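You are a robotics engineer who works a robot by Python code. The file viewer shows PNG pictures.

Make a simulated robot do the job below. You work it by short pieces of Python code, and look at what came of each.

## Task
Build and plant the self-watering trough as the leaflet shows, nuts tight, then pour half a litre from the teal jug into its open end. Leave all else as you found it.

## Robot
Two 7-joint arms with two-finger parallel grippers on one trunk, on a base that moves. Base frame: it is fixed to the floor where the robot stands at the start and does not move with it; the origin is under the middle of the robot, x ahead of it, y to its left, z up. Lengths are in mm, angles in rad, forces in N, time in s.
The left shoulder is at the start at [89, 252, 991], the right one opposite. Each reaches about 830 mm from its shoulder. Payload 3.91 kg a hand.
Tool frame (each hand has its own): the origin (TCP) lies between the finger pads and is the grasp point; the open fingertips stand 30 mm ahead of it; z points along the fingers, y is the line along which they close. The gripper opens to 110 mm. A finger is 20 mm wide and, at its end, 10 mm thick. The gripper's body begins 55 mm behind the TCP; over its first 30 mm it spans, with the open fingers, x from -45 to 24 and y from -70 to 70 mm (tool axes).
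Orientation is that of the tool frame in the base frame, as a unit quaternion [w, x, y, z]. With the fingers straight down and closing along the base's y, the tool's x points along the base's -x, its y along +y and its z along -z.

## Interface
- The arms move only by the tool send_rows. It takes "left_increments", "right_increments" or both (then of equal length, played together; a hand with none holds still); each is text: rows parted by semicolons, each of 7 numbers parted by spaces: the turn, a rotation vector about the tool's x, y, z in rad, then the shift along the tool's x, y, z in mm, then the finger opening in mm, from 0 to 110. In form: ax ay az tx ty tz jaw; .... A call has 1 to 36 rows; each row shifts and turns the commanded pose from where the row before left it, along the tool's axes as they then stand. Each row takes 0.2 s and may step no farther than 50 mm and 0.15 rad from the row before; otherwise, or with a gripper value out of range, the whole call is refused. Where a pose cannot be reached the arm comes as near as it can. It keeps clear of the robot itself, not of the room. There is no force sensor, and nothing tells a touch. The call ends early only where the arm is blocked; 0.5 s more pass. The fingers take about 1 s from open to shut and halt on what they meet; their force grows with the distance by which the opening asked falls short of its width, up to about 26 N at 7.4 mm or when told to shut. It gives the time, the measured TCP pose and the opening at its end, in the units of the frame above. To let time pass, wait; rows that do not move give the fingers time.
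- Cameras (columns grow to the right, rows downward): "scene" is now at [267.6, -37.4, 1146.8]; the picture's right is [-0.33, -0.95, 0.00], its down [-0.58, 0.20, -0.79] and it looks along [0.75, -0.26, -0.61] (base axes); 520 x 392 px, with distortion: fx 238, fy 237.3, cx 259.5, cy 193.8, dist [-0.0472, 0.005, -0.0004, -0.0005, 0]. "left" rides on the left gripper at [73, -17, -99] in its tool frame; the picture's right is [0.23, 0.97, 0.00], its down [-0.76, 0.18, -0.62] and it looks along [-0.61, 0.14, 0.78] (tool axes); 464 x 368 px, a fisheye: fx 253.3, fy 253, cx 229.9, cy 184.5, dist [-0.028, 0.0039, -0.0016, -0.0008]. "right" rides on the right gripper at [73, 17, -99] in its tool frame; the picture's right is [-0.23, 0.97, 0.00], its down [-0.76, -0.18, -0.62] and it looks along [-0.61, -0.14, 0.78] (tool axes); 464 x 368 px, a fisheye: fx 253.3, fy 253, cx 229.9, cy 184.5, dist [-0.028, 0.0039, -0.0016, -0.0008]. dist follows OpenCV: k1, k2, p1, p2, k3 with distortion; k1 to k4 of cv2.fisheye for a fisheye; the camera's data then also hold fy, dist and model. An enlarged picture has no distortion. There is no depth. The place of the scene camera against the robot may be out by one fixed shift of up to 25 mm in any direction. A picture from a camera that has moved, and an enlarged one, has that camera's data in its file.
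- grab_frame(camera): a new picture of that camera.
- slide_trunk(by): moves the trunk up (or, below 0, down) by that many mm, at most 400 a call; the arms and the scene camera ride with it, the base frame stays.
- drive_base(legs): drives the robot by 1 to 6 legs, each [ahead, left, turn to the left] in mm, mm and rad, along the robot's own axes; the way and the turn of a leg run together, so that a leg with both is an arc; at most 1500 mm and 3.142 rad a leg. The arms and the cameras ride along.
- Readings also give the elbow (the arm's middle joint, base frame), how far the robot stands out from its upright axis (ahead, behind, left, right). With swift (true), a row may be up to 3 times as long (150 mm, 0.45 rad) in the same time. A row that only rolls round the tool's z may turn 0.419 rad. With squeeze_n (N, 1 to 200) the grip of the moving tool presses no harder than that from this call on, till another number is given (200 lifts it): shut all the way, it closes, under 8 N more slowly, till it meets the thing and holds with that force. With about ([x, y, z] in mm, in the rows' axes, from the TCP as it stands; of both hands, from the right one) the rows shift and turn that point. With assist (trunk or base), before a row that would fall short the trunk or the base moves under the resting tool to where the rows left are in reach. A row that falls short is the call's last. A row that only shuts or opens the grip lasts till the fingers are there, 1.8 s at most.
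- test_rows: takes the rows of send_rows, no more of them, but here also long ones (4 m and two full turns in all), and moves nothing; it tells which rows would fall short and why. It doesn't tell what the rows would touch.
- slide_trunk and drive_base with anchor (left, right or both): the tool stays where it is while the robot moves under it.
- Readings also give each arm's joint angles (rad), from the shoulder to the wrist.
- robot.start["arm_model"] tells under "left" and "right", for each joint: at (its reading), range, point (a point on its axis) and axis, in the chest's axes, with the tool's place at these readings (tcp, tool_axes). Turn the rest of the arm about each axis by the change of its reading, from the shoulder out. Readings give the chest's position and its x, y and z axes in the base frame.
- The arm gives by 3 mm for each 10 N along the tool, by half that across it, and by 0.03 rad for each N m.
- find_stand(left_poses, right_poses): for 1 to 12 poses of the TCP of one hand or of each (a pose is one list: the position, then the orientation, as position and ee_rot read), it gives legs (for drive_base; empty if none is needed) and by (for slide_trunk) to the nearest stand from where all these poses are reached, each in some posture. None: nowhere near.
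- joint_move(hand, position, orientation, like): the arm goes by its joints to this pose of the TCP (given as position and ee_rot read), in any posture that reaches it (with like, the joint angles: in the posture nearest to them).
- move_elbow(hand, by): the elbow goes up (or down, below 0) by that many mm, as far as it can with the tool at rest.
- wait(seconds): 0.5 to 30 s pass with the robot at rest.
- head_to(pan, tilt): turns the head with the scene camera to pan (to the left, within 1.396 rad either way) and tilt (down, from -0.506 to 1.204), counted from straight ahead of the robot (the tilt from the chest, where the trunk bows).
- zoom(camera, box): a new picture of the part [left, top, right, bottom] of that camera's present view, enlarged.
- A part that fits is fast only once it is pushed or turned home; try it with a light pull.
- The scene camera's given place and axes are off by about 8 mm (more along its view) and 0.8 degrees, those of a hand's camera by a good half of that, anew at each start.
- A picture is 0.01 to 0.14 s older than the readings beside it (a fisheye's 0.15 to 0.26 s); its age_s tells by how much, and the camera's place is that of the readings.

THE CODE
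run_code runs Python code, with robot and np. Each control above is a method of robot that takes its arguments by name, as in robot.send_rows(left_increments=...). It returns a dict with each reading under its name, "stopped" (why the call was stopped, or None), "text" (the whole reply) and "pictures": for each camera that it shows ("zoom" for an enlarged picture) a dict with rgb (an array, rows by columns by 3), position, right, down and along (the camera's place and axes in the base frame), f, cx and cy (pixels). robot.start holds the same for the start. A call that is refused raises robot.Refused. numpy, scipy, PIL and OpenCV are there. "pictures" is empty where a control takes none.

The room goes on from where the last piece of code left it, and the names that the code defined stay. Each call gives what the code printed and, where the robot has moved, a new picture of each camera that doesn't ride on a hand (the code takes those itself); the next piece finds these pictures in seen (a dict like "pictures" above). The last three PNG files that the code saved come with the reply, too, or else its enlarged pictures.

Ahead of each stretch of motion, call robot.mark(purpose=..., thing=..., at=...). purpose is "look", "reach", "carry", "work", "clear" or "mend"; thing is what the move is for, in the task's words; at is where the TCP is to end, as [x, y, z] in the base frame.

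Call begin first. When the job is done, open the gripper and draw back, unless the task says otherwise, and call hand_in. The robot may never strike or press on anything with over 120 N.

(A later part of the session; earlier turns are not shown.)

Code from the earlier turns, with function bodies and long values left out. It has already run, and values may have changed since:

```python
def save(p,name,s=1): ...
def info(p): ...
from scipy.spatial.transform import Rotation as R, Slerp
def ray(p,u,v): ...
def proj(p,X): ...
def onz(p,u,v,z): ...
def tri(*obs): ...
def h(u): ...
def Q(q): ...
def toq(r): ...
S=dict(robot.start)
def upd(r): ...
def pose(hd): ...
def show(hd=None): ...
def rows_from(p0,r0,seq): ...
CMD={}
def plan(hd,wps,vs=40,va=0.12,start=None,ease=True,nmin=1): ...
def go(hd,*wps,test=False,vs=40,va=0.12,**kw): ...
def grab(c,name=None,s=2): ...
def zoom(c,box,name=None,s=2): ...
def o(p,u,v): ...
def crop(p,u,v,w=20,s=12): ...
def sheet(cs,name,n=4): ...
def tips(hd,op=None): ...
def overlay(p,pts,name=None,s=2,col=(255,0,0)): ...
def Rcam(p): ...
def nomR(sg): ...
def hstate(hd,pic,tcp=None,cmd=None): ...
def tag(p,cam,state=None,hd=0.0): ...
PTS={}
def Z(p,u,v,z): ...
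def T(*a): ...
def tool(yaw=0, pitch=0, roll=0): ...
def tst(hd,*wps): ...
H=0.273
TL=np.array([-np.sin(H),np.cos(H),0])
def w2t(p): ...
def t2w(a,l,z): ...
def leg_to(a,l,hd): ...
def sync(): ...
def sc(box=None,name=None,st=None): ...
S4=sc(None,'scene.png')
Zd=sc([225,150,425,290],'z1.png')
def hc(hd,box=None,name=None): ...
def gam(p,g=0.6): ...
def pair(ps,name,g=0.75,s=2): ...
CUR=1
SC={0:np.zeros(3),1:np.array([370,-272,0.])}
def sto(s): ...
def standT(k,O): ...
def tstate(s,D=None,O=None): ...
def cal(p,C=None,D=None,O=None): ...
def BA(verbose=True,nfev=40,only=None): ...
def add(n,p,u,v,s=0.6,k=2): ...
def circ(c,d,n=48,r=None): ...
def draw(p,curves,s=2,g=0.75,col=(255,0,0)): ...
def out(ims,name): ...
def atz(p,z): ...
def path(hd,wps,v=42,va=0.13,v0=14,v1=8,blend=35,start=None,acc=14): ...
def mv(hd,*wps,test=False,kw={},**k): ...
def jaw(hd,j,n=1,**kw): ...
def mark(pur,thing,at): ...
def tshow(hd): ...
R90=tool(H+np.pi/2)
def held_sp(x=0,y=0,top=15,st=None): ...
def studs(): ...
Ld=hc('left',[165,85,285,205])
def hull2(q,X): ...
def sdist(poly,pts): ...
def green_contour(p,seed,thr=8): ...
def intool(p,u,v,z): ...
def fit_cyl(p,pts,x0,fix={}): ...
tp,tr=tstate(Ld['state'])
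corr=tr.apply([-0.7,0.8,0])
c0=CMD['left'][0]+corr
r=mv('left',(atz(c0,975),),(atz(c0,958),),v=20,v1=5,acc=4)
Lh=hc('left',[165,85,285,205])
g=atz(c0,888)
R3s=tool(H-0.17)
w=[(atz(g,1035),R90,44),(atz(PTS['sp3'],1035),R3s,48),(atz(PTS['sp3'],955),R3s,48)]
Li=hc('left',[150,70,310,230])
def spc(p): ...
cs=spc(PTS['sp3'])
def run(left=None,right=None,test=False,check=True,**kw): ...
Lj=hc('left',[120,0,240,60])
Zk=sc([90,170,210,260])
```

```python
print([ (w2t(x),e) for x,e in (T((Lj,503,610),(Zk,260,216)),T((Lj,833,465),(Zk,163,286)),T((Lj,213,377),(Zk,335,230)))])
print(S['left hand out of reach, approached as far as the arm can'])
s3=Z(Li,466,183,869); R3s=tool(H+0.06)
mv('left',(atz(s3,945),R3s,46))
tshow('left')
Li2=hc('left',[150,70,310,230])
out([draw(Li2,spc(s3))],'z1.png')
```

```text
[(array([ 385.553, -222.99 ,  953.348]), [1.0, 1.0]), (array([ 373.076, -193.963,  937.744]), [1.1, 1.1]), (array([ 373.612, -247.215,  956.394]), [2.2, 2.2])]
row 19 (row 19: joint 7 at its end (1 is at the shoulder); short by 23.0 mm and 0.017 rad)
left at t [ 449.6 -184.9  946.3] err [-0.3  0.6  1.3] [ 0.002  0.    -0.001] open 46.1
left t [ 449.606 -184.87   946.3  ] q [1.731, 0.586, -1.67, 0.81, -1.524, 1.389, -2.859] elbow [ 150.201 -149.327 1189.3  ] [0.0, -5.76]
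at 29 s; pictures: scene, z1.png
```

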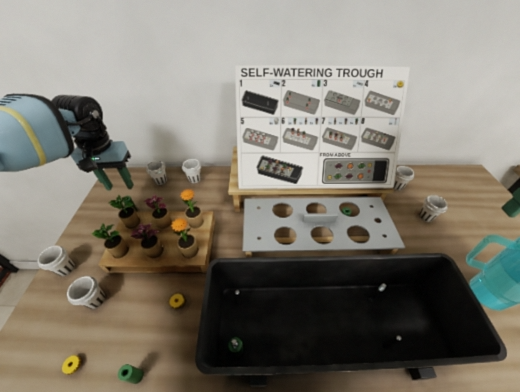

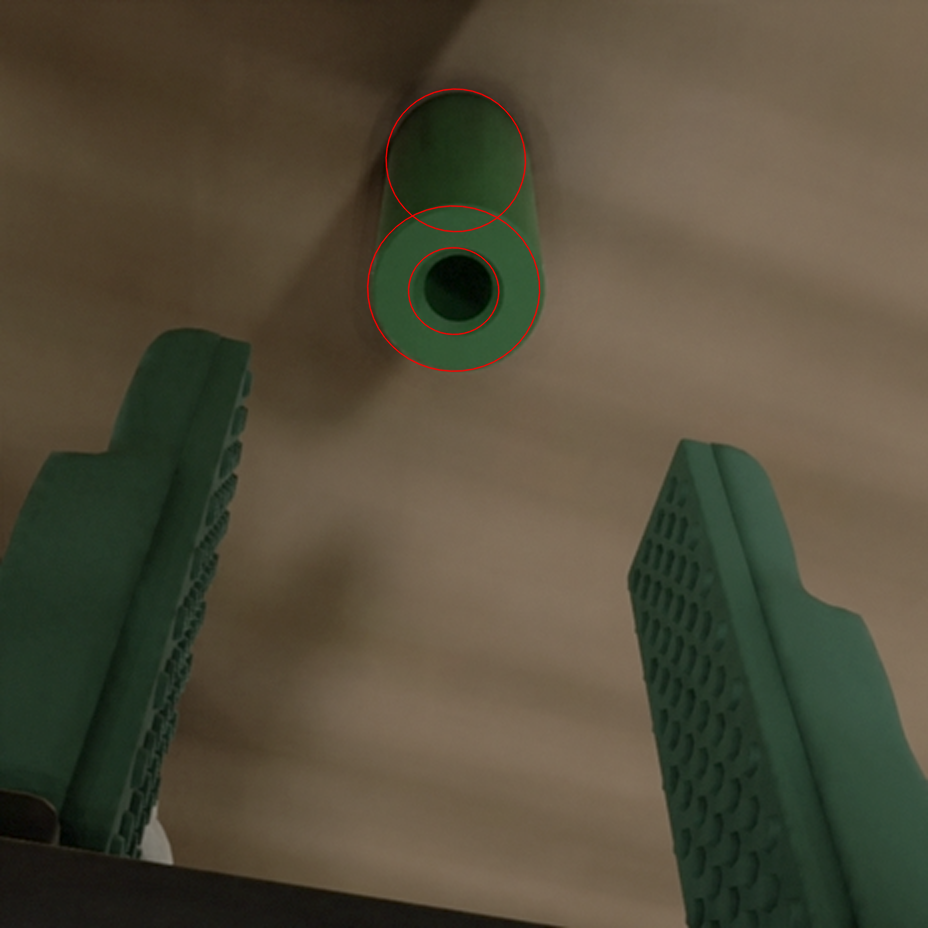

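```python
add('sp3',Li2,458,290)
g=atz(s3,884)
run(left=path('left',[(g,None,40)])+[(g,R3s,0)])
mark('carry','spacer',atz(PTS['stFL'],890))
mv('left',(atz(g,1065),),(atz(PTS['stFL'],1065),R90),(atz(PTS['stFL'],1003),),blend=30)
def held_sp(x=0,y=0,top=15,st=None):
    tp,tr=tstate(st); return [circ(tp+tr.apply([x,y,top]),23,r=tr),circ(tp+tr.apply([x,y,top]),12.6,r=tr),circ(tp+tr.apply([x,y,top+54.5]),24,r=tr)]
Ld=hc('left',[165,85,285,205])
cs=held_sp(st=Ld['state'])+studs()
out([draw(Ld,cs,g=.6)],'z1.png')
```

```text
left at t [ 450.2 -182.8  885.2] err [-0.3  2.7  1.2] [-0.006  0.001 -0.001] open 22.3
left at t [ 179.4 -512.8 1003.6] err [4.2 2.7 0.6] [ 0.002 -0.001 -0.004] open 22.2
at 35 s; pictures: scene, z1.png
```

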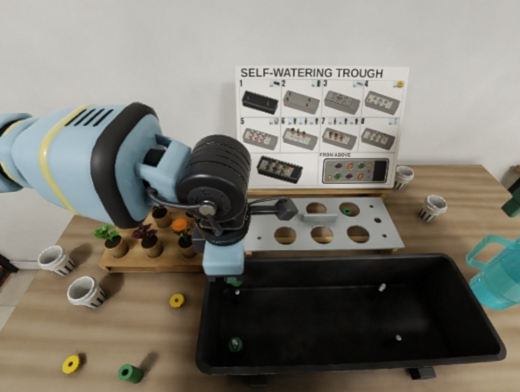

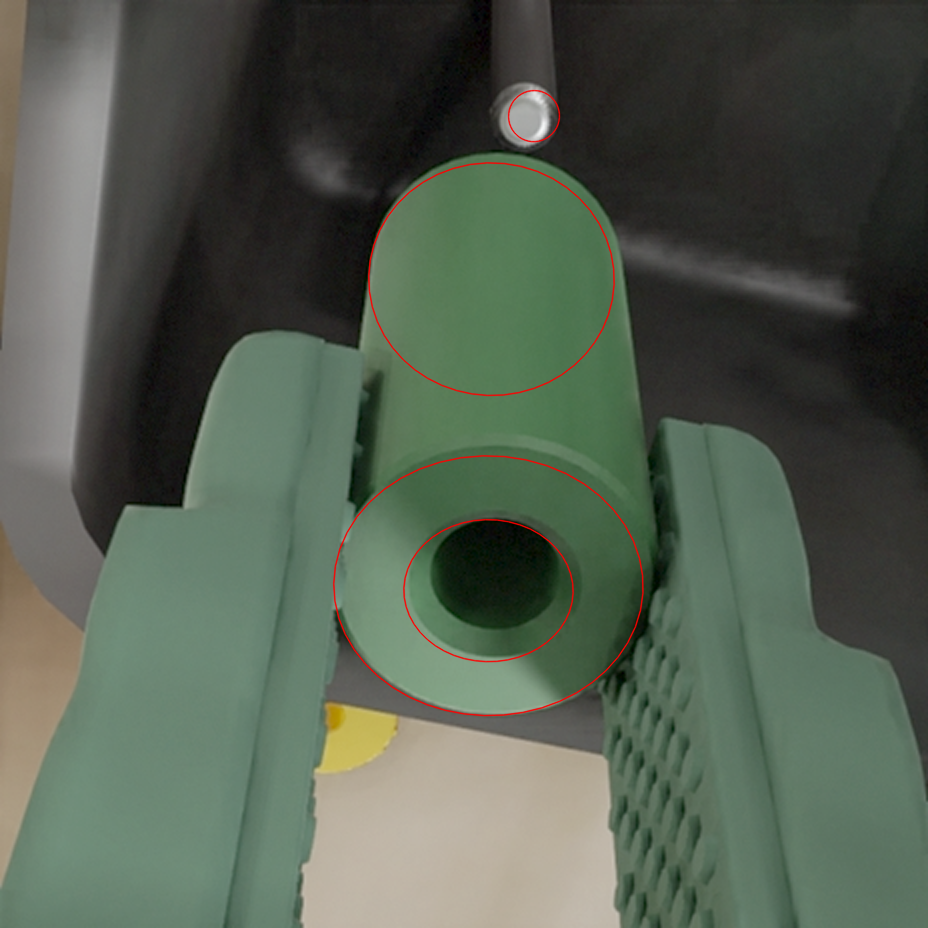

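```python
def fuse(hd,pic,k=0.6):
    tp,tr=tstate(pic['state']); r0=CMD[hd][1]
    CMD[hd][0]=tp.copy(); CMD[hd][1]=r0*R.from_rotvec((r0.inv()*tr).as_rotvec()*k)
    return tp,tr
add('stFL',Ld,525,118)
tp,tr=fuse('left',Ld)
sp=intool(Ld,494,584,15.3); st=Z(Ld,525,118,887); print(sp,tr.inv().apply(st-tp),w2t(st))
c0=st-R90.apply([sp[0],sp[1],0])
mark('work','spacer',atz(c0,890))
mv('left',(atz(c0,975),R90),(atz(c0,947),),v=20,v1=5,acc=4)
Lh=hc('left',[165,85,285,205])
out([draw(Lh,held_sp(sp[0],sp[1],15.3,st=Lh['state'])+studs(),g=.6)],'z1.png')
```

```text
[ 0.624  0.309 15.3  ] [  0.739   3.753 116.198] [ 175.551 -513.778  887.   ]
left at t [ 174.5 -514.2  947.6] err [-1.  -1.4  0.6] [ 0.002 -0.004 -0.004] open 22.0
at 37 s; pictures: scene, z1.png
```

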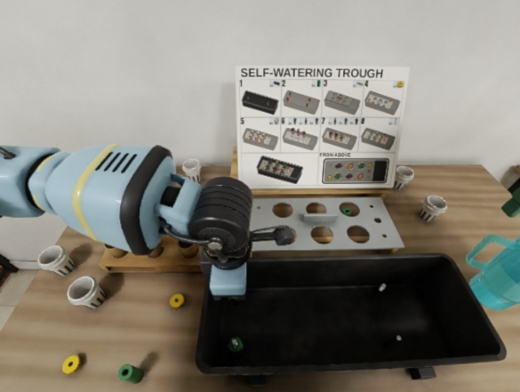

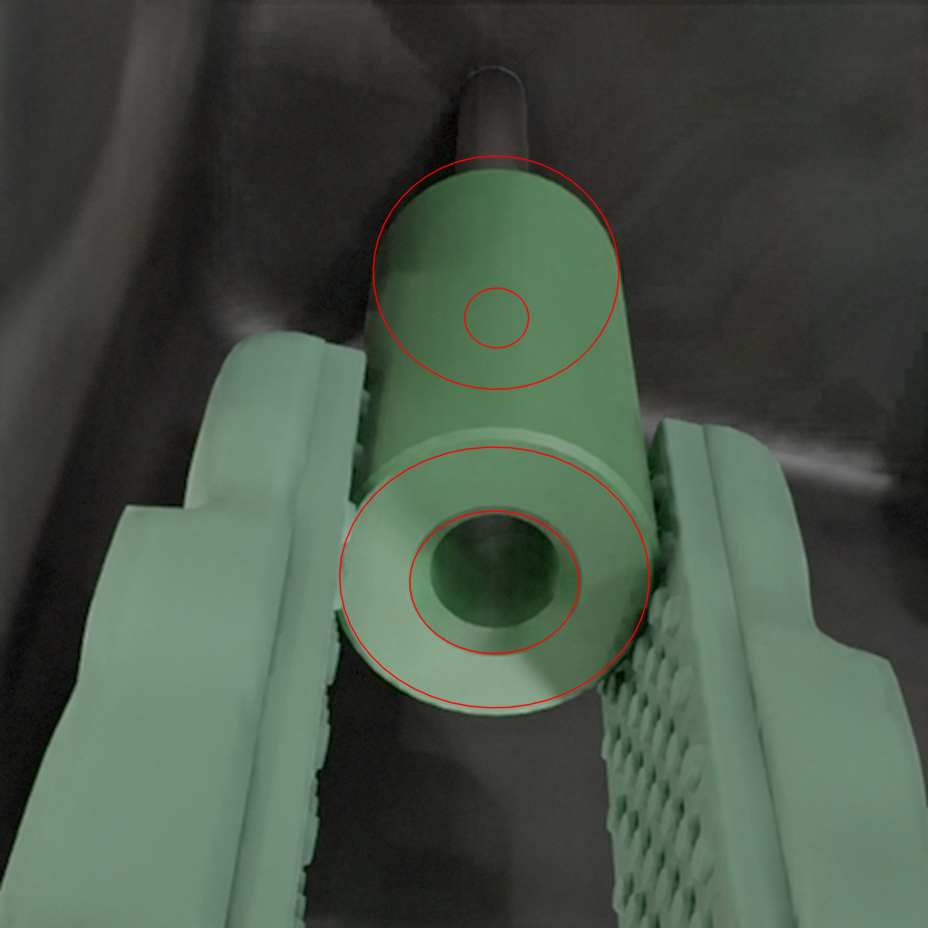

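```python
g=atz(c0+TL*1.0,890.5)
run(left=path('left',[(atz(g,935),),(g,)],v=25,v1=5,acc=5)+[(g,R90,42)])
mark('clear','spacer',atz(g,1000))
mv('left',(atz(g,1000),R90,46))
AM=robot.start['arm_model']
def fk_chest(hd,q):
    m=AM[hd]; Rm=np.eye(3); t=np.zeros(3); pts=[]; axs=[]
    for i in range(7):
        a=np.array(m['axis'][i]); a=a/np.linalg.norm(a); p=np.array(m['point'][i])
        pts.append(Rm@p+t); axs.append(Rm@a)
        Ri=R.from_rotvec(a*(q[i]-m['at'][i])).as_matrix(); t=t+Rm@(p-Ri@p); Rm=Rm@Ri
    return Rm@np.array(m['tcp'])+t, Rm@np.array(m['tool_axes']).T, np.array(pts), np.array(axs)
def chest(): return np.array(S['chest position']),np.array(S['chest axes']).T
def chest_at(a,l,hdg,c=(12,1231,0.268)):
    Rz=R.from_rotvec([0,0,hdg]); return t2w(a,l,0)+Rz.apply([c[0],0,c[1]]),(Rz*R.from_rotvec([0,c[2],0])).as_matrix()
def ik(hd,p,r,q0,ch=None,it=200):
    cp,cr=ch or chest(); pt=cr.T@(np.array(p)-cp); Rt=cr.T@r.as_matrix(); q=np.array(q0,float); rg=np.array(AM[hd]['range'])
    for i in range(it):
        x,Rm,pts,axs=fk_chest(hd,q); e=np.r_[(pt-x)/300,R.from_matrix(Rt@Rm.T).as_rotvec()]
        if np.linalg.norm(e)<1e-3: break
        J=np.vstack([np.cross(axs,x-pts).T/300,axs.T]); dq=J.T@np.linalg.solve(J@J.T+0.002*np.eye(6),e)
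        q=np.clip(q+dq*min(1,0.2/np.abs(dq).max()),rg[:,0],rg[:,1])
    return q,round(float(np.linalg.norm(e[:3])*300),1),w2t(cr@pts[3]+cp).round()
for hd in('left','right'):
    x,Rm,pts,_=fk_chest(hd,S[hd+'_joint angles']); cp,cr=chest(); print(hd,cr@x+cp-pose(hd)[0],S[hd+'_joint angles'])
qL=S['left_joint angles']; 
ch=chest_at(-225,-720,H)
for nm,p,r in[('sp1',atz(PTS['sp1'],884),R90),('sp1 up',atz(PTS['sp1'],1020),R90),('NL',atz(PTS['stNL'],1000),R90),('FR',atz(PTS['stFR'],1000),R90),('fin',t2w(335,-703,935),R90),('deck',t2w(128,-659,915),R90),('nut1',atz(PTS['nut1'],845),R90)]:
    print(nm,ik('left',p,r,qL,ch))
for sg in ([1,1,-1,1,-1,1,-1],[1,1,1,1,1,1,1],[1,1,-1,1,1,-1,1],[1,1,1,1,-1,-1,1]):
  for yw in(0,-np.pi/2):
    print(sg,round(yw,1),ik('right',t2w(392,-796,885),tool(H+yw),np.array([1.73,0.6,-1.67,0.9,-1.52,1.39,-1.0])*sg,ch))
```

```text
left at t [ 175.8 -512.9  891.1] err [ 0.2 -0.7  0.6] [ 0.002 -0.001 -0.002] open 41.5
left at t [ 174.1 -511.6 1000.9] err [-1.8  0.1  0.9] [ 0.003  0.    -0.004] open 45.7
left [-0.1   -0.517 -0.089] [1.866, 0.393, -1.707, 2.065, -1.611, 1.449, 0.105]
right [-0.854 -0.022 -1.054] [0.003, 1.967, 0.255, 1.95, 1.918, -1.405, 0.452]
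sp1 (array([ 1.735,  1.545, -2.044,  2.31 , -1.986,  1.158, -0.717]), 0.0, array([-160., -136., 1208.]))
sp1 up (array([ 1.979,  1.677, -1.766,  2.446, -1.623,  1.546, -0.8  ]), 0.0, array([-199., -134., 1219.]))
NL (array([ 1.896,  0.95 , -1.773,  2.416, -1.666,  1.443, -0.102]), 0.0, array([  24., -214., 1232.]))
FR (array([ 1.839, -0.003, -1.678,  1.558, -1.569,  1.464, -0.011]), 0.0, array([ 139., -499., 1223.]))
fin (array([ 1.728,  0.075, -1.721,  1.027, -1.584,  1.378, -0.609]), 0.2, array([ 138., -473., 1184.]))
deck (array([ 1.728,  0.415, -1.837,  2.015, -1.802,  1.337,  0.07 ]), 0.1, array([ 120., -360., 1183.]))
nut1 (array([ 1.706,  1.627, -2.064,  1.924, -1.808,  0.986, -1.204]), 0.0, array([-188., -134., 1211.]))
[1, 1, -1, 1, -1, 1, -1] 0 (array([ 1.799, -0.401,  2.272,  0.67 ,  0.987,  1.119,  3.002]), 85.2, array([ 121., -863., 1194.]))
[1, 1, -1, 1, -1, 1, -1] -1.6 (array([ 1.637, -0.401,  1.689,  0.886,  1.545,  1.314,  3.002]), 195.2, array([ 117., -869., 1159.]))
[1, 1, 1, 1, 1, 1, 1] 0 (array([ 1.625, -0.002, -1.702,  0.59 , -1.584,  1.321, -2.533]), 0.1, array([ 131., -941., 1151.]))
[1, 1, 1, 1, 1, 1, 1] -1.6 (array([ 1.626, -0.002, -1.705,  0.591, -1.58 ,  1.32 , -0.962]), 0.1, array([ 131., -941., 1152.]))
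[1, 1, -1, 1, 1, -1, 1] 0 (array([ 1.84 , -0.401,  2.566,  0.601, -2.486, -1.074,  0.098]), 33.2, array([ 119., -857., 1201.]))
[1, 1, -1, 1, 1, -1, 1] -1.6 (array([ 1.84 , -0.401,  2.566,  0.601, -2.486, -1.074,  1.669]), 33.2, array([ 119., -857., 1201.]))
[1, 1, 1, 1, -1, -1, 1] 0 (array([ 1.61 , -0.001, -1.649,  0.59 ,  1.506, -1.338,  0.608]), 0.0, array([ 130., -942., 1148.]))
[1, 1, 1, 1, -1, -1, 1] -1.6 (array([ 1.605, -0.001, -1.634,  0.59 ,  1.491, -1.342,  2.178]), 0.0, array([ 130., -942., 1147.]))
at 40 s; pictures: scene
```

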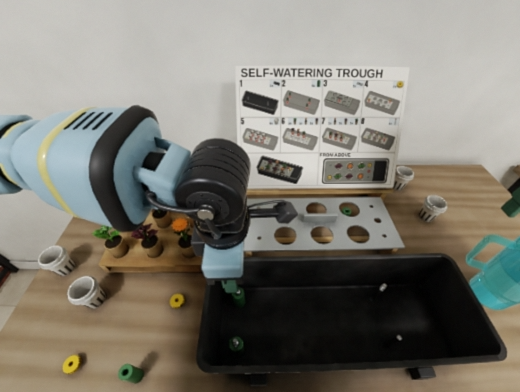

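```python
def drive(a,l,hdg=H,**kw):
    global CUR
    lg=leg_to(a,l,hdg); r=upd(robot.drive_base(legs=[lg],**kw)); sync()
    CUR+=1; SC[CUR]=np.array(S['robot x, y, heading'][:2]+[0.])
    print('base',w2t(SC[CUR]),S['robot x, y, heading'][2]-H,r['stopped']); tshow('left'); tshow('right'); return r
sto(Ld['state']); sto(Lh['state']); sto(Li2['state']); sto(Zk['state'])
mark('reach','spacer',atz(PTS['sp1'],884))
r=drive(-218,-730,anchor='left')
S5=sc(None,'scene.png')
```

```text
base [-217.562 -729.559    0.   ] -0.008000000000000007 None
left t [ 173.665 -518.008 1000.3  ] q [1.88, 0.901, -1.735, 2.129, -1.62, 1.445, -0.339] elbow [  43.929 -241.072 1231.   ] [2.967, -2.967]
right t [  159.389 -1183.193  1117.6  ] q [0.0, 1.967, 0.255, 1.948, 1.918, -1.403, 0.452] elbow [ -127.82  -1289.907  1350.6  ] [2.967, -3.491]
at 44 s; pictures: scene, scene.png
```

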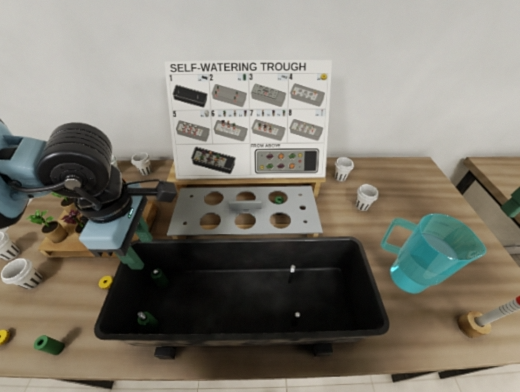

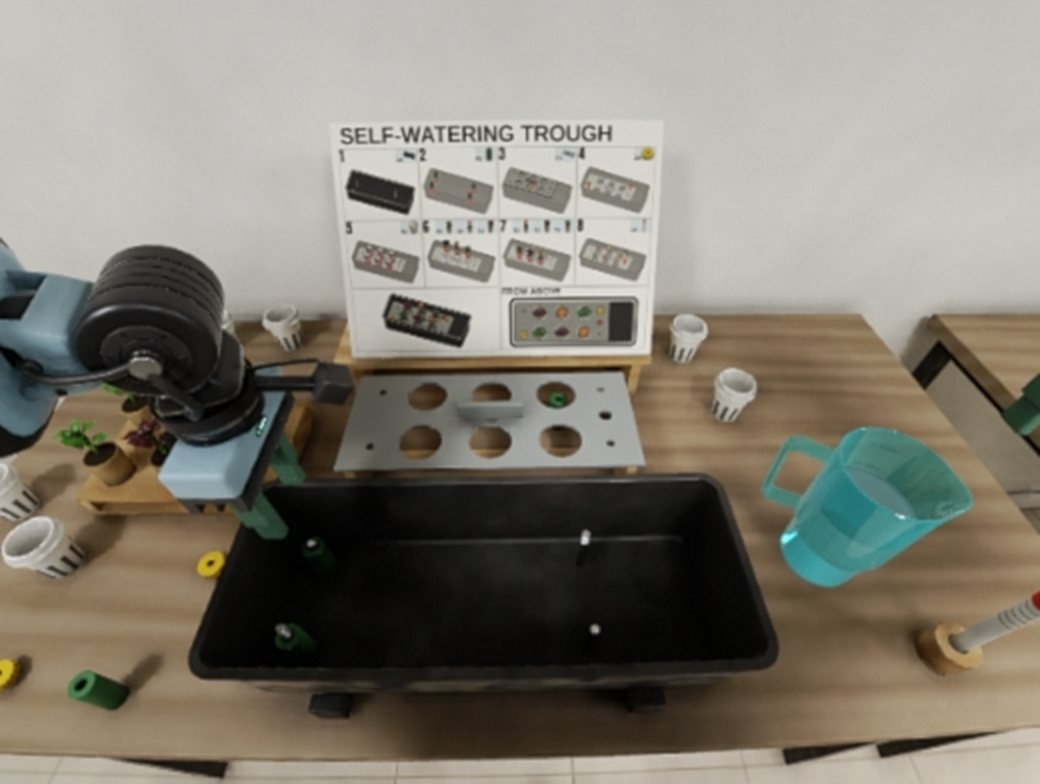

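```python
Zl=sc([160,175,330,245]); Zm=sc([125,255,205,335]); Zn=sc([255,250,335,330]); Zo=sc([0,315,80,365])
Lm=hc('left',[165,70,285,190])
out([draw(Zl,[circ(PTS[n],10) for n in('dNL','dFL','dNR','dFR')])],'z1.png')
out([draw(Zm,studs(),g=.6),draw(Zn,studs(),g=.6)],'z2.png')
out([draw(Zo,spc(PTS['sp1'])+[circ(PTS['nut1'],9)]),draw(Lm,studs(),g=.6)],'z3.png')
```

```text
at 44 s; pictures: z1.png, z3.png
```

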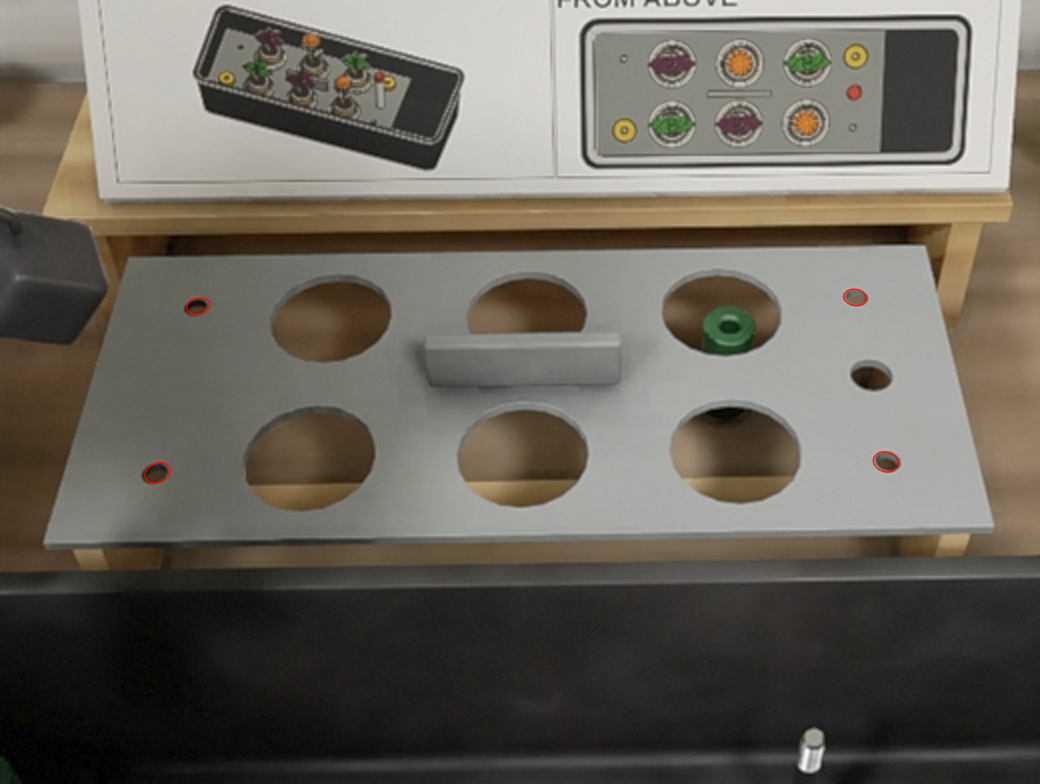

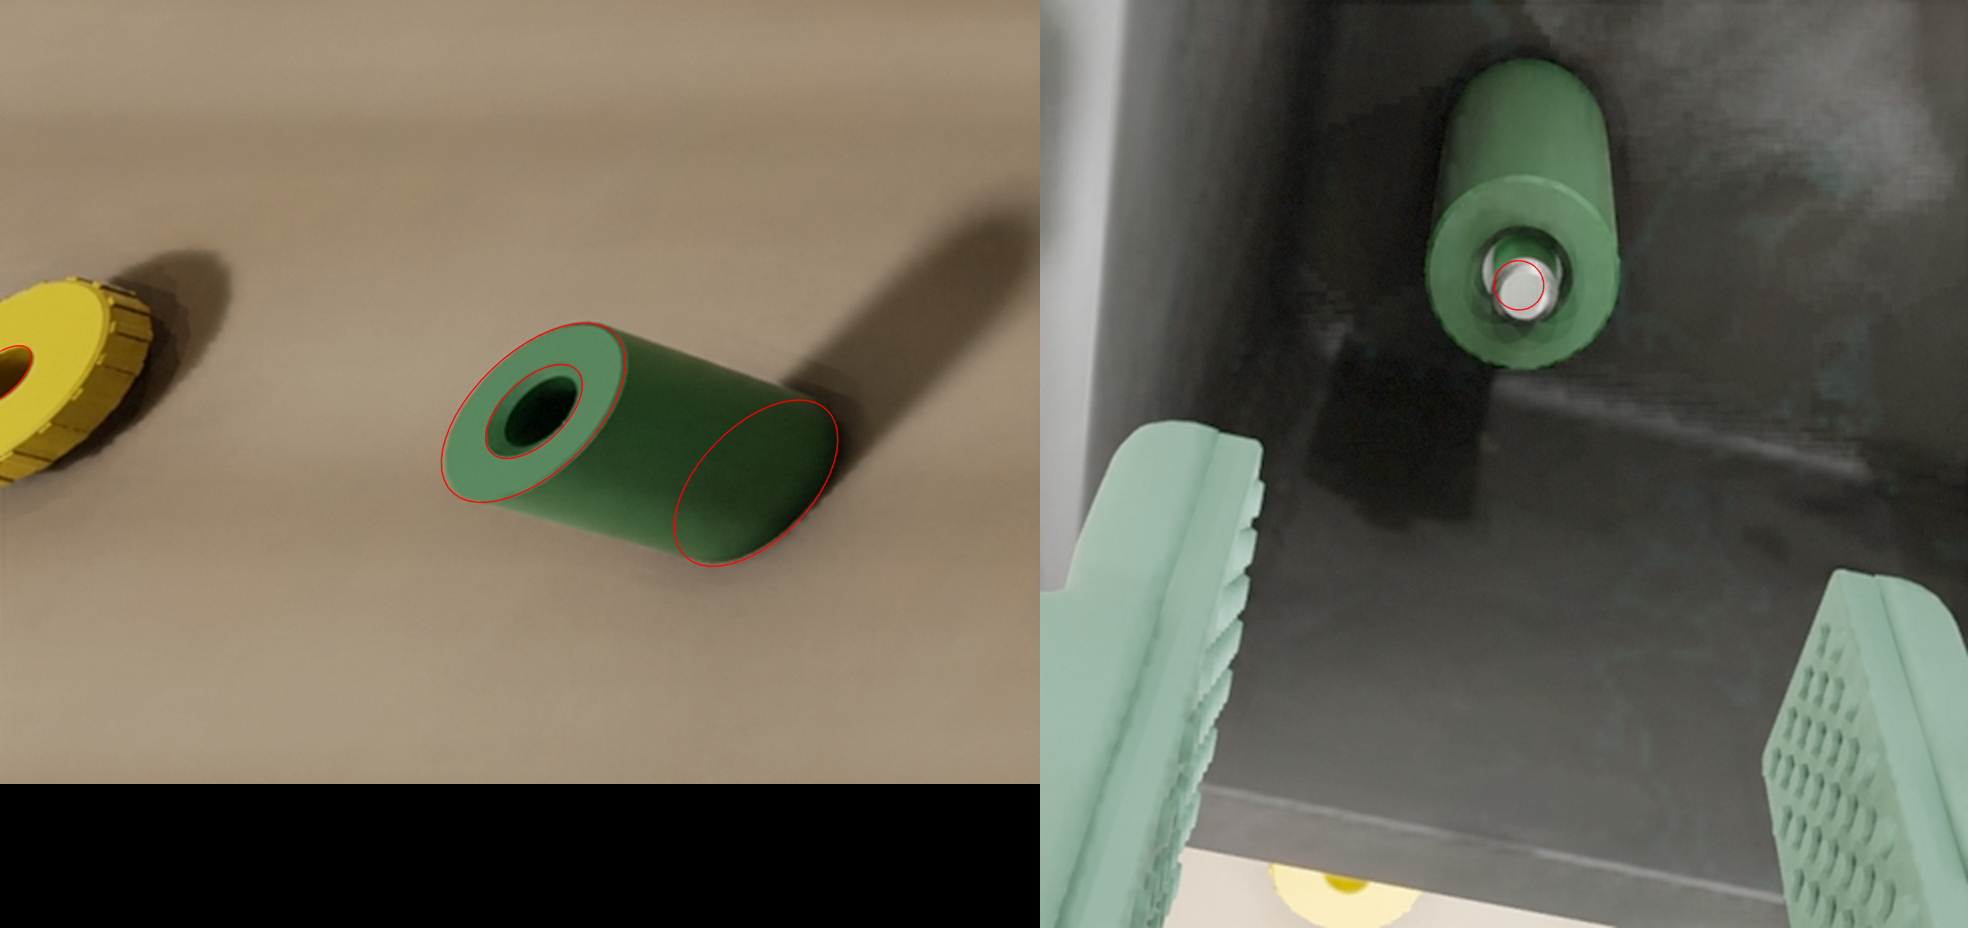

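```python
for n,p,u,v in [('dNL',Zl,156,473),('dFL',Zl,197,307),('dNR',Zl,886,462),('dFR',Zl,855,297),('dcNL',Zl,44,543),('dcNR',Zl,993,523),('stFR',Zl,813,736),('sp1',Zo,536,411),('stFL',Lm,1523-1040,292),('sp4',Zl,729,326),('sp4',Zd,619,341)]: add(n,p,u,v)
out([draw(Zm,studs(),g=.6,s=1.8),draw(Zn,studs(),g=.6,s=1.8)],'z2.png')
fuse('left',Lm)
g=atz(PTS['sp1'],884)
mv('left',(atz(CMD['left'][0]*0.5+g*0.5,1000),R90,46),(atz(g,990),),(atz(g,940),),blend=60)
Li2=hc('left',[150,70,310,230])
out([draw(Li2,spc(PTS['sp1']))],'z1.png')
```

```text
left at t [  42.6 -323.8  940.6] err [-0.5  2.6  0.6] [-0.     0.     0.001] open 45.7
at 47 s; pictures: scene, z2.png, z1.png
```

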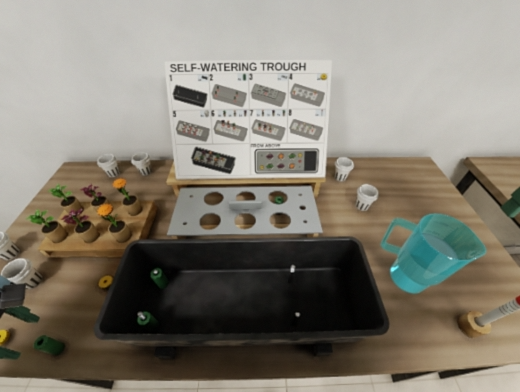

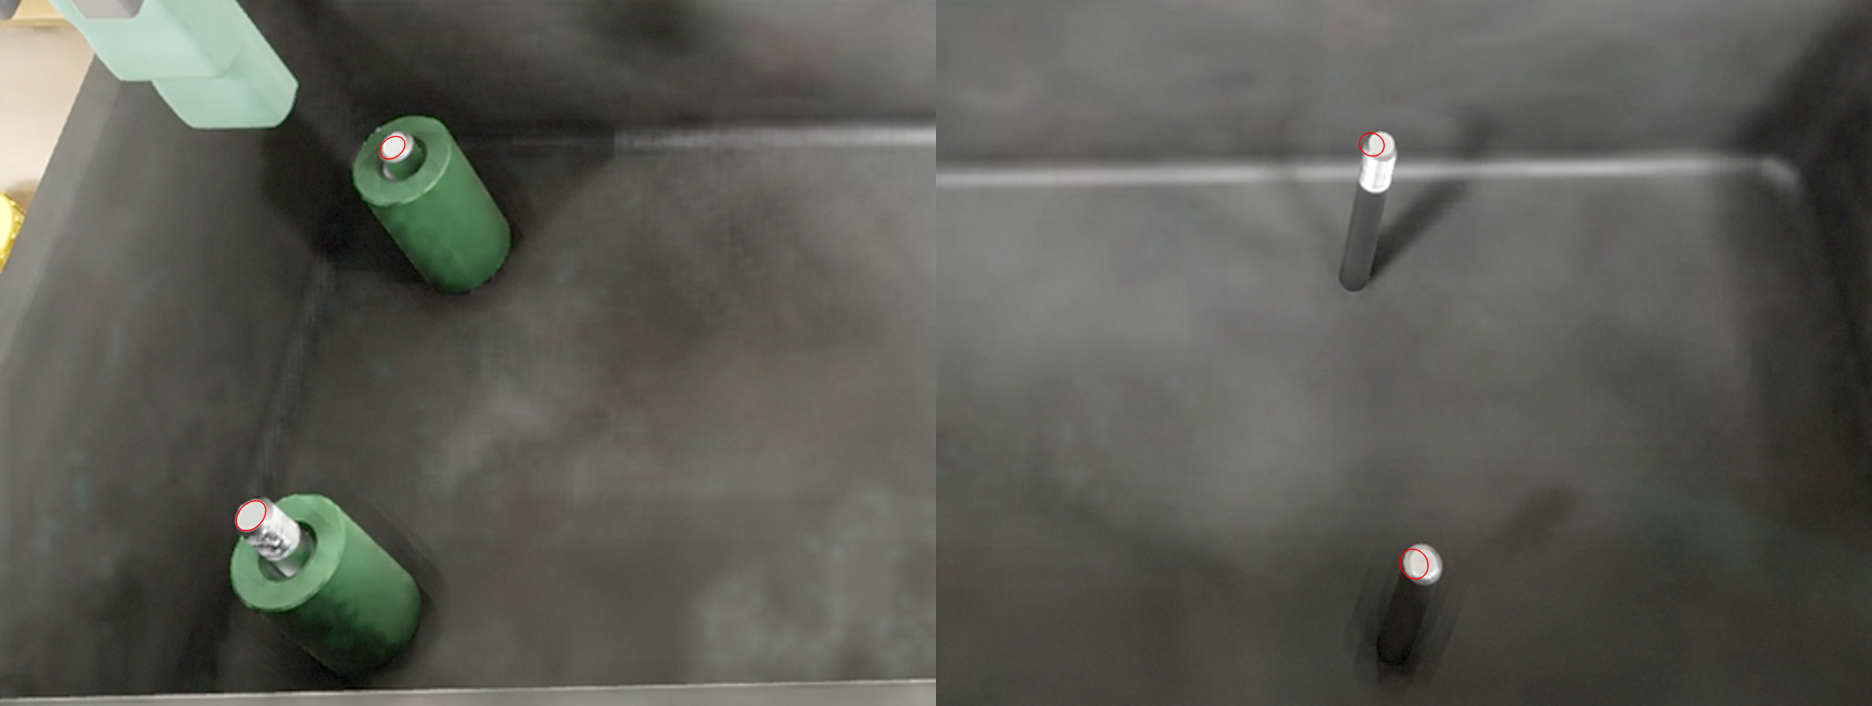

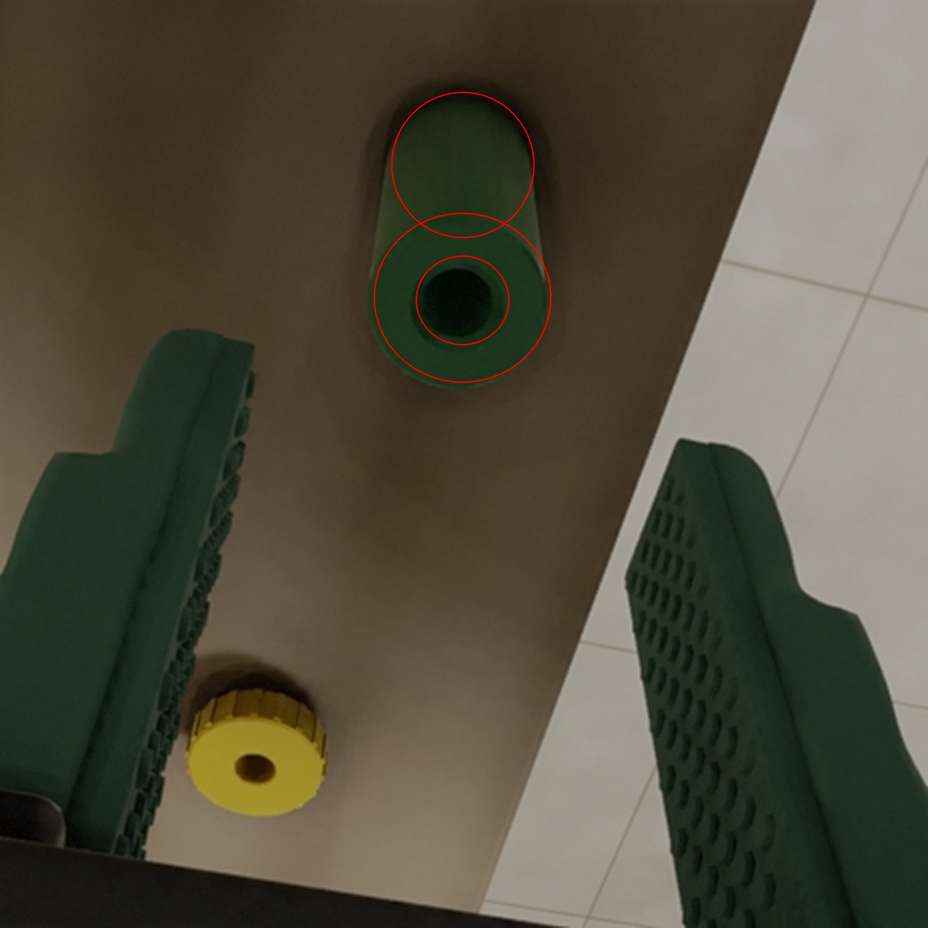

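```python
add('sp1',Li2,457,306); add('nut1',Li2,255,768)
for n,p,u,v in [('stFL',Zm,395,146),('stNL',Zm,251,515),('stFR',Zn,1380-936,144),('stNR',Zn,1421-936,563)]: add(n,p,u,v,0.6,1.8)
BA(only=['sp1','sp4','stFL','stNL','stFR','stNR','nut1','nut2','dNL','dFL','dNR','dFR'])
fuse('left',Li2)
g=atz(Z(Li2,457,306,PTS['sp1'][2]),884)
run(left=path('left',[(g,R90,40)])+[(g,R90,0)])
mark('carry','spacer',atz(PTS['stFR'],890))
mv('left',(atz(g,1025),),(t2w(125,-480,1025),),(atz(PTS['stFR'],1020),R90),blend=40)
Ld=hc('left',[165,85,285,205])
out([draw(Ld,held_sp(st=Ld['state'])+studs(),g=.6)],'z1.png')
```

```text
W nut1 l1 [-0.814  0.147] mm [-1.206  0.218]
W dcNR s44.2 [0.575 1.259] mm [0.462 1.012]
chi2 153.07418102107187 133 stands {0: array([-3.637,  1.007, -0.001]), 1: array([ 0.103, -0.319,  0.002])}
left [-0.663  0.741  1.094] [-0.551  0.274 -0.211] [] sd [0.347 0.331 0.393] [0.094 0.084 0.081]
right [ 0.683 -0.126  0.946] [-0.407 -0.461 -0.4  ] [] sd [0.587 0.638 0.488] [0.217 0.202 0.135]
scene [1.124 0.807 2.719] [-0.135  0.749  0.696] [ -3.224   4.158 -17.91 ] sd [3.234 4.036 4.358] [0.107 0.098 0.084]
dFL [ 907.975 -121.201  901.704] t [ 383.379 -559.281  901.704] sd [0.823 0.69  1.031]
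dFR [ 981.154 -401.343  905.961] t [ 378.316 -848.778  905.961] sd [1.887 0.956 1.755]
dNL [ 820.256 -145.519  901.548] t [ 292.352 -559.047  901.548] sd [0.596 0.599 0.873]
dNR [ 896.246 -425.775  903.367] t [ 289.964 -849.413  903.367] sd [0.971 0.795 1.04 ]
nut1 [496.955 139.095 830.479] t [  57.762 -197.804  830.479] sd [0.579 0.64  0.759]
nut2 [661.733  -0.247 831.184] t [ 178.868 -376.414  831.184] sd [0.501 0.548 0.911]
sp1 [516.956  11.06  869.91 ] t [  42.501 -326.491  869.91 ] sd [0.488 0.525 0.66 ]
sp4 [ 980.398 -347.034  872.88 ] t [ 392.231 -796.276  872.88 ] sd [2.368 0.89  2.538]
stFL [ 694.674 -133.874  887.57 ] t [ 174.56  -513.974  887.57 ] sd [0.422 0.468 0.673]
stFR [ 771.69  -414.412  903.694] t [ 173.085 -804.888  903.694] sd [0.82  0.68  0.949]
stNL [ 607.747 -157.924  901.518] t [  84.368 -513.695  901.518] sd [0.461 0.497 0.766]
stNR [ 684.607 -438.569  888.614] t [  82.714 -804.67   888.614] sd [0.78  0.699 1.121]
left at t [  42.8 -327.5  882.5] err [ 0.4 -0.8 -1.5] [-0.003 -0.     0.001] open 21.6
left at t [ 174.7 -805.7 1019.5] err [ 1.8 -0.4 -0.5] [-0.003 -0.    -0.001] open 21.3
at 52 s; pictures: scene, z1.png
```

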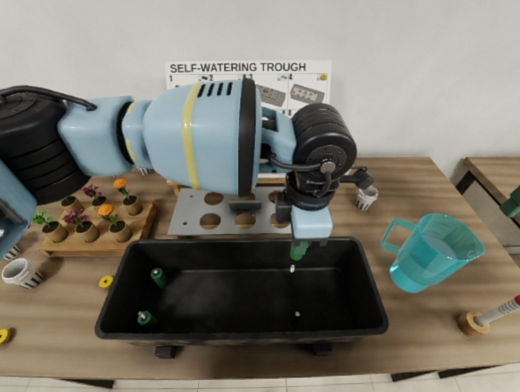

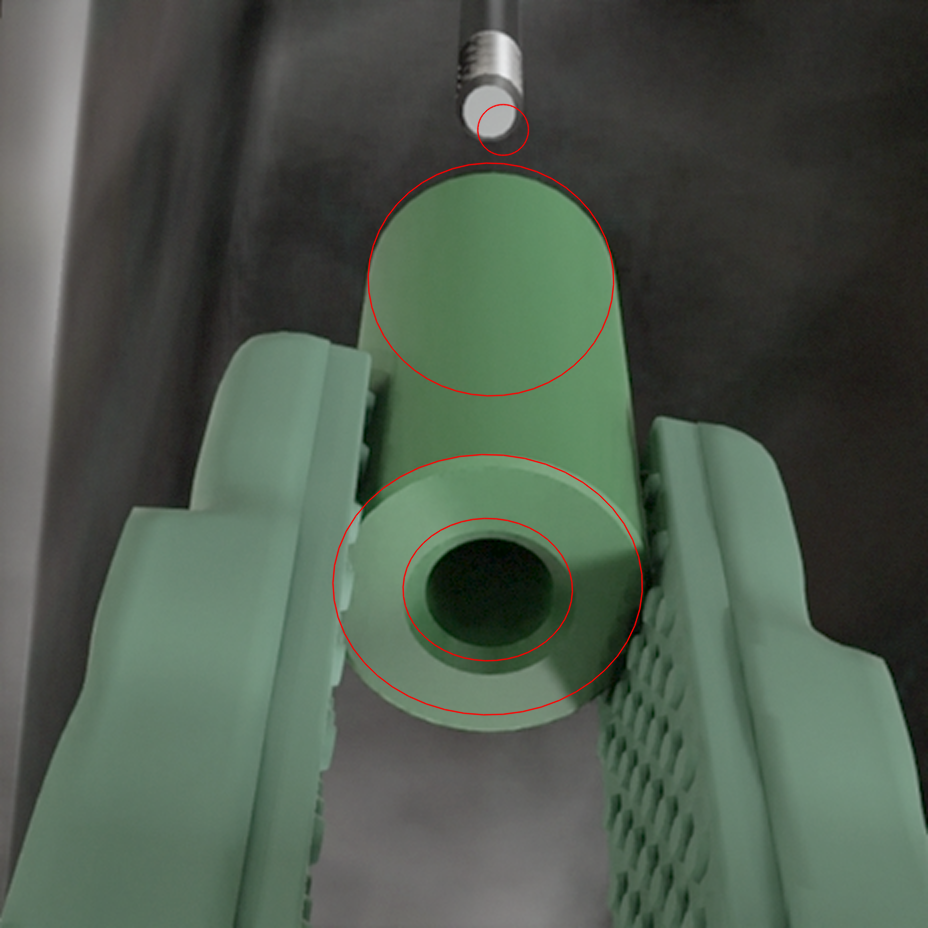

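```python
add('stFR',Ld,489,111)
sp=intool(Ld,490,602,14); st=Z(Ld,489,111,901.5); print(sp,w2t(st))
Zp=sc([265,228,330,285])
tp,tr=tstate(Ld['state'])
out([draw(Zp,held_sp(sp[0],sp[1],14,st=Ld['state'])+[circ(st,6)],g=.6)],'z1.png')
```

```text
[-0.24   0.272 14.   ] [ 174.991 -805.909  901.5  ]
at 52 s; pictures: z1.png
```

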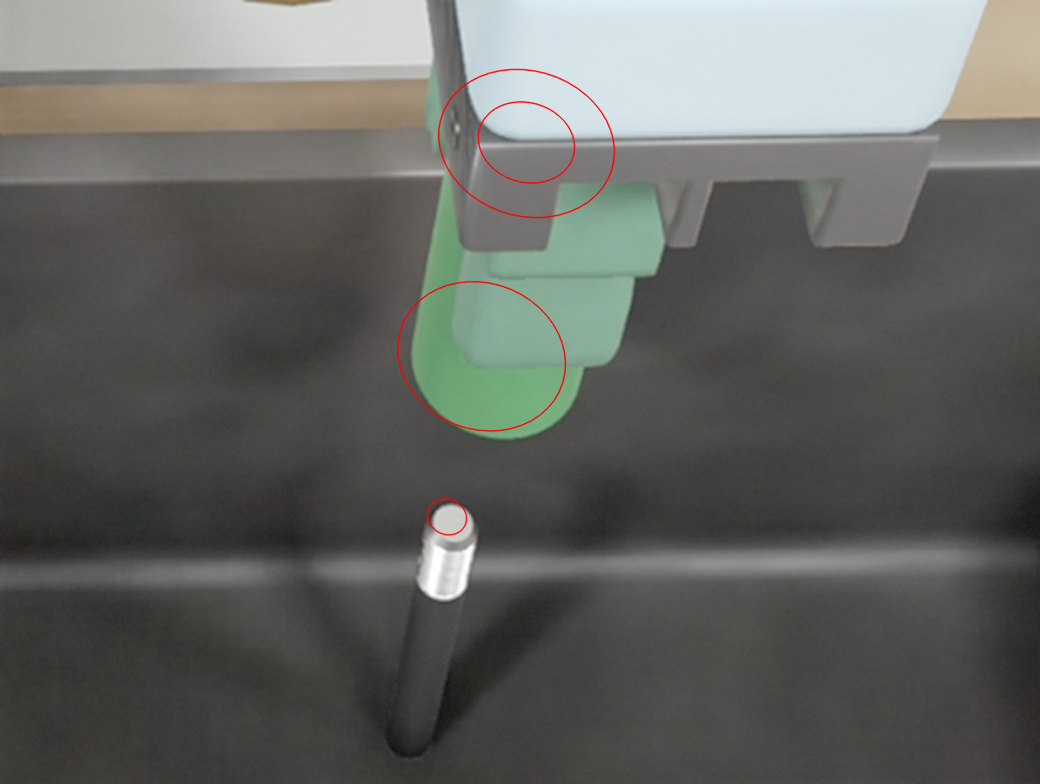

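```python
fuse('left',Ld)
c0=st-R90.apply([sp[0]+1.2,sp[1],0])
mark('work','spacer',atz(c0,889))
mv('left',(atz(c0,985),R90),(atz(c0,958),),v=20,v1=5,acc=4)
Lh=hc('left',[165,85,285,205]); Zp2=sc([265,238,330,295])
cs=held_sp(sp[0],sp[1],14,st=Lh['state'])+[circ(st,6)]
out([draw(Lh,cs,g=.6),draw(Zp2,cs,g=.6)],'z1.png')
```

```text
left at t [ 173.8 -805.4  956.9] err [-1.3 -0.8 -1.1] [-0.003 -0.     0.001] open 21.3
at 53 s; pictures: scene, z1.png
```

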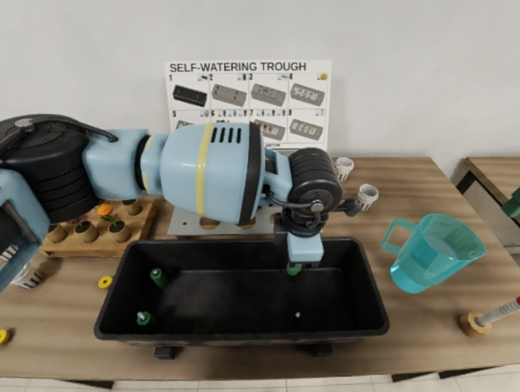

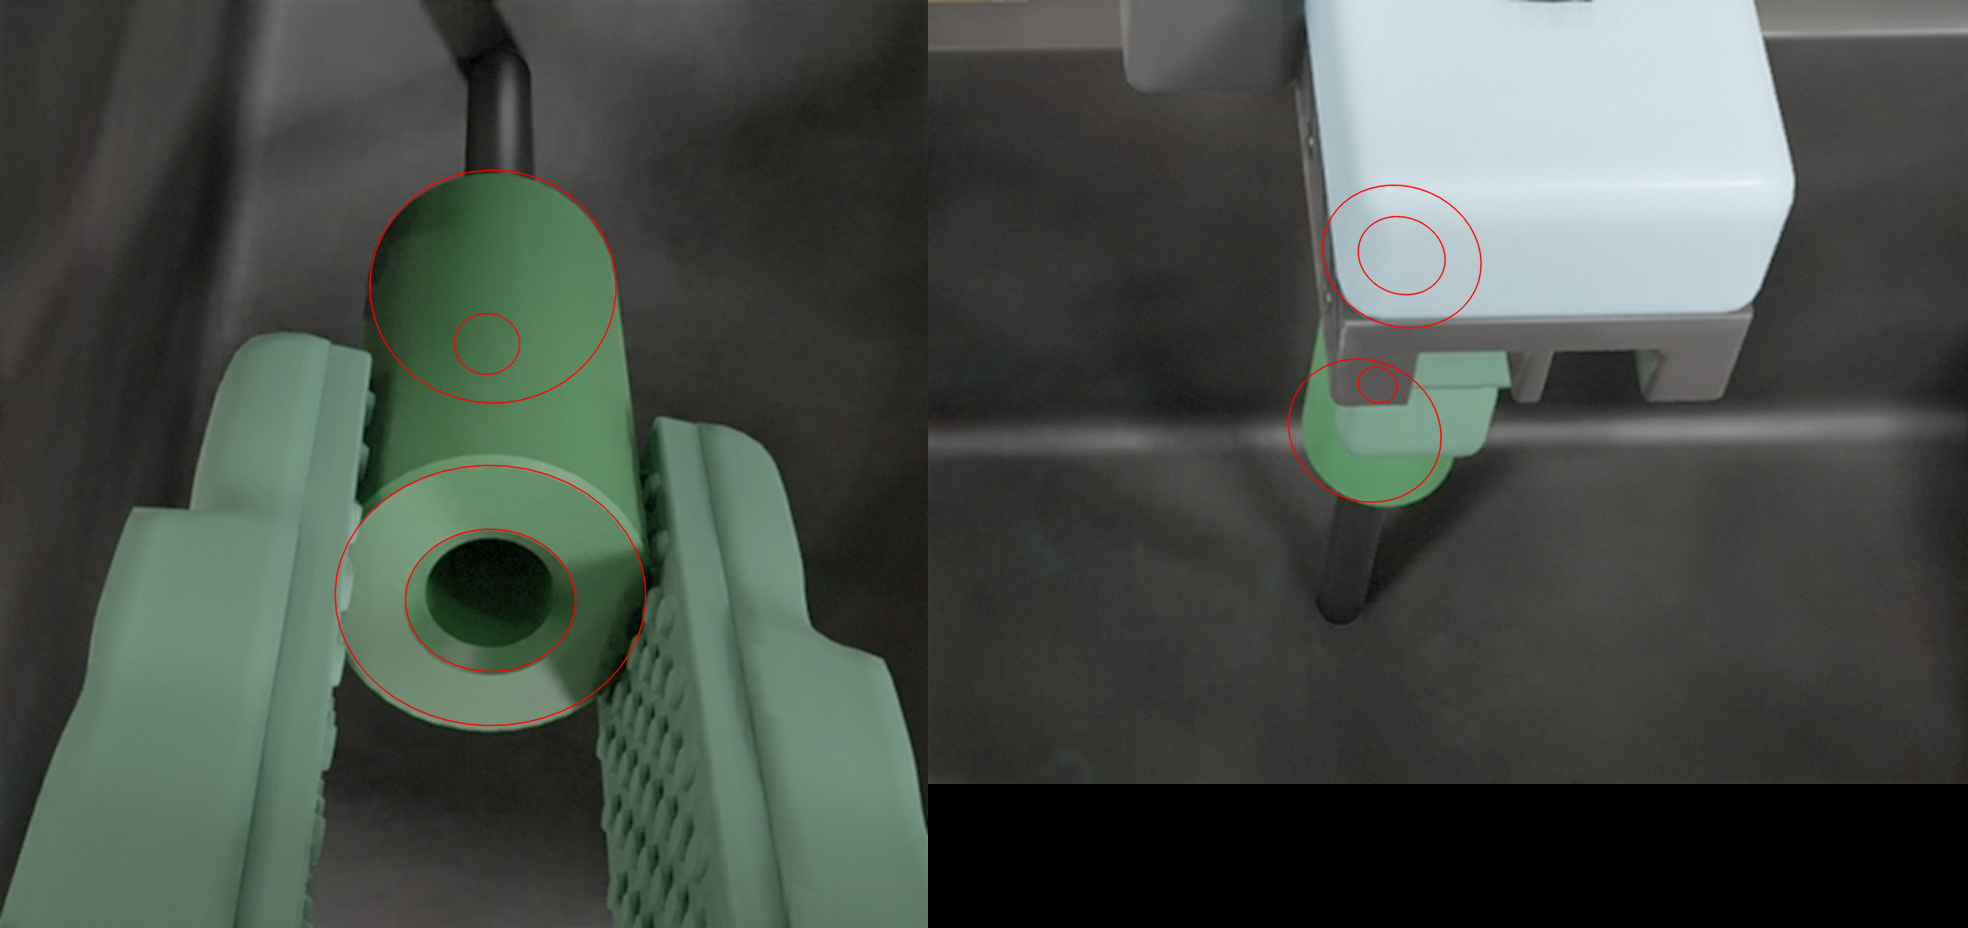

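```python
g=atz(c0,889)
run(left=path('left',[(atz(g,935),),(g,)],v=25,v1=5,acc=5)+[(g,R90,42)])
for nm,a,b in[('fin top left near',(427,349),(404,363)),('fin top right near',(622,346),(574,362)),('fin top left far',(429,337),(405,354))]:
    x,e=T((Zl,*a),(Zd,*b)); print(nm,w2t(x),e)
print('fin base',w2t(Z(Zl,430,386,902.5)),w2t(Z(Zl,621,384,902.5)))
DC=np.mean([PTS[n] for n in('dNL','dFL','dNR','dFR')],0); print(w2t(DC),w2t(PTS['dcNL']),w2t(PTS['dcNR']))
print('leaflet', [ (w2t(x),e) for x,e in(T((S5,331,122),(S4,472,132)),T((S5,664,121),(S4,820,135)),T((Zl,98,198),(Zd,73,225)),T((Zl,1012,203),(Zd,862,233)))])
RD=tool(H+np.pi/2-0.011)
mark('reach','deck',atz(DC,936))
mv('left',(atz(g,1010),R90,46),(atz(DC,1010),RD),(atz(DC,1000),RD,44),blend=30)
Ln=hc('left',None); Lo=hc('left',[130,40,330,240])
cs=[circ(PTS[n],10) for n in('dNL','dFL','dNR','dFR')]+[DC]
out([draw(Lo,cs),draw(Ln,cs)],'z1.png')
```

```text
left at t [ 175.  -804.6  888.5] err [-0.3  0.3 -0.5] [-0.003 -0.     0.001] open 42.7
fin top left near [ 334.368 -665.798  926.682] [1.0, 1.0]
fin top right near [ 333.98  -744.907  926.56 ] [0.8, 0.8]
fin top left far [ 338.129 -666.535  929.218] [0.6, 0.6]
fin base [ 333.985 -664.727  902.5  ] [ 333.254 -744.508  902.5  ]
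[ 336.003 -704.13   903.145] [ 259.893 -522.769  901.091] [ 258.565 -885.587  902.725]
leaflet [(array([ 596.214, -508.374, 1174.544]), [0.3, 0.3]), (array([ 582.623, -926.062, 1177.293]), [0.6, 0.6]), (array([ 438.405, -507.549,  917.641]), [0.5, 0.5]), (array([ 436.557, -930.565,  906.785]), [0.0, 0.0])]
left at t [ 336.4 -703.2 1000.7] err [0.1 1.  0.7] [ 0.004  0.002 -0.002] open 44.0
at 58 s; pictures: scene, z1.png
```

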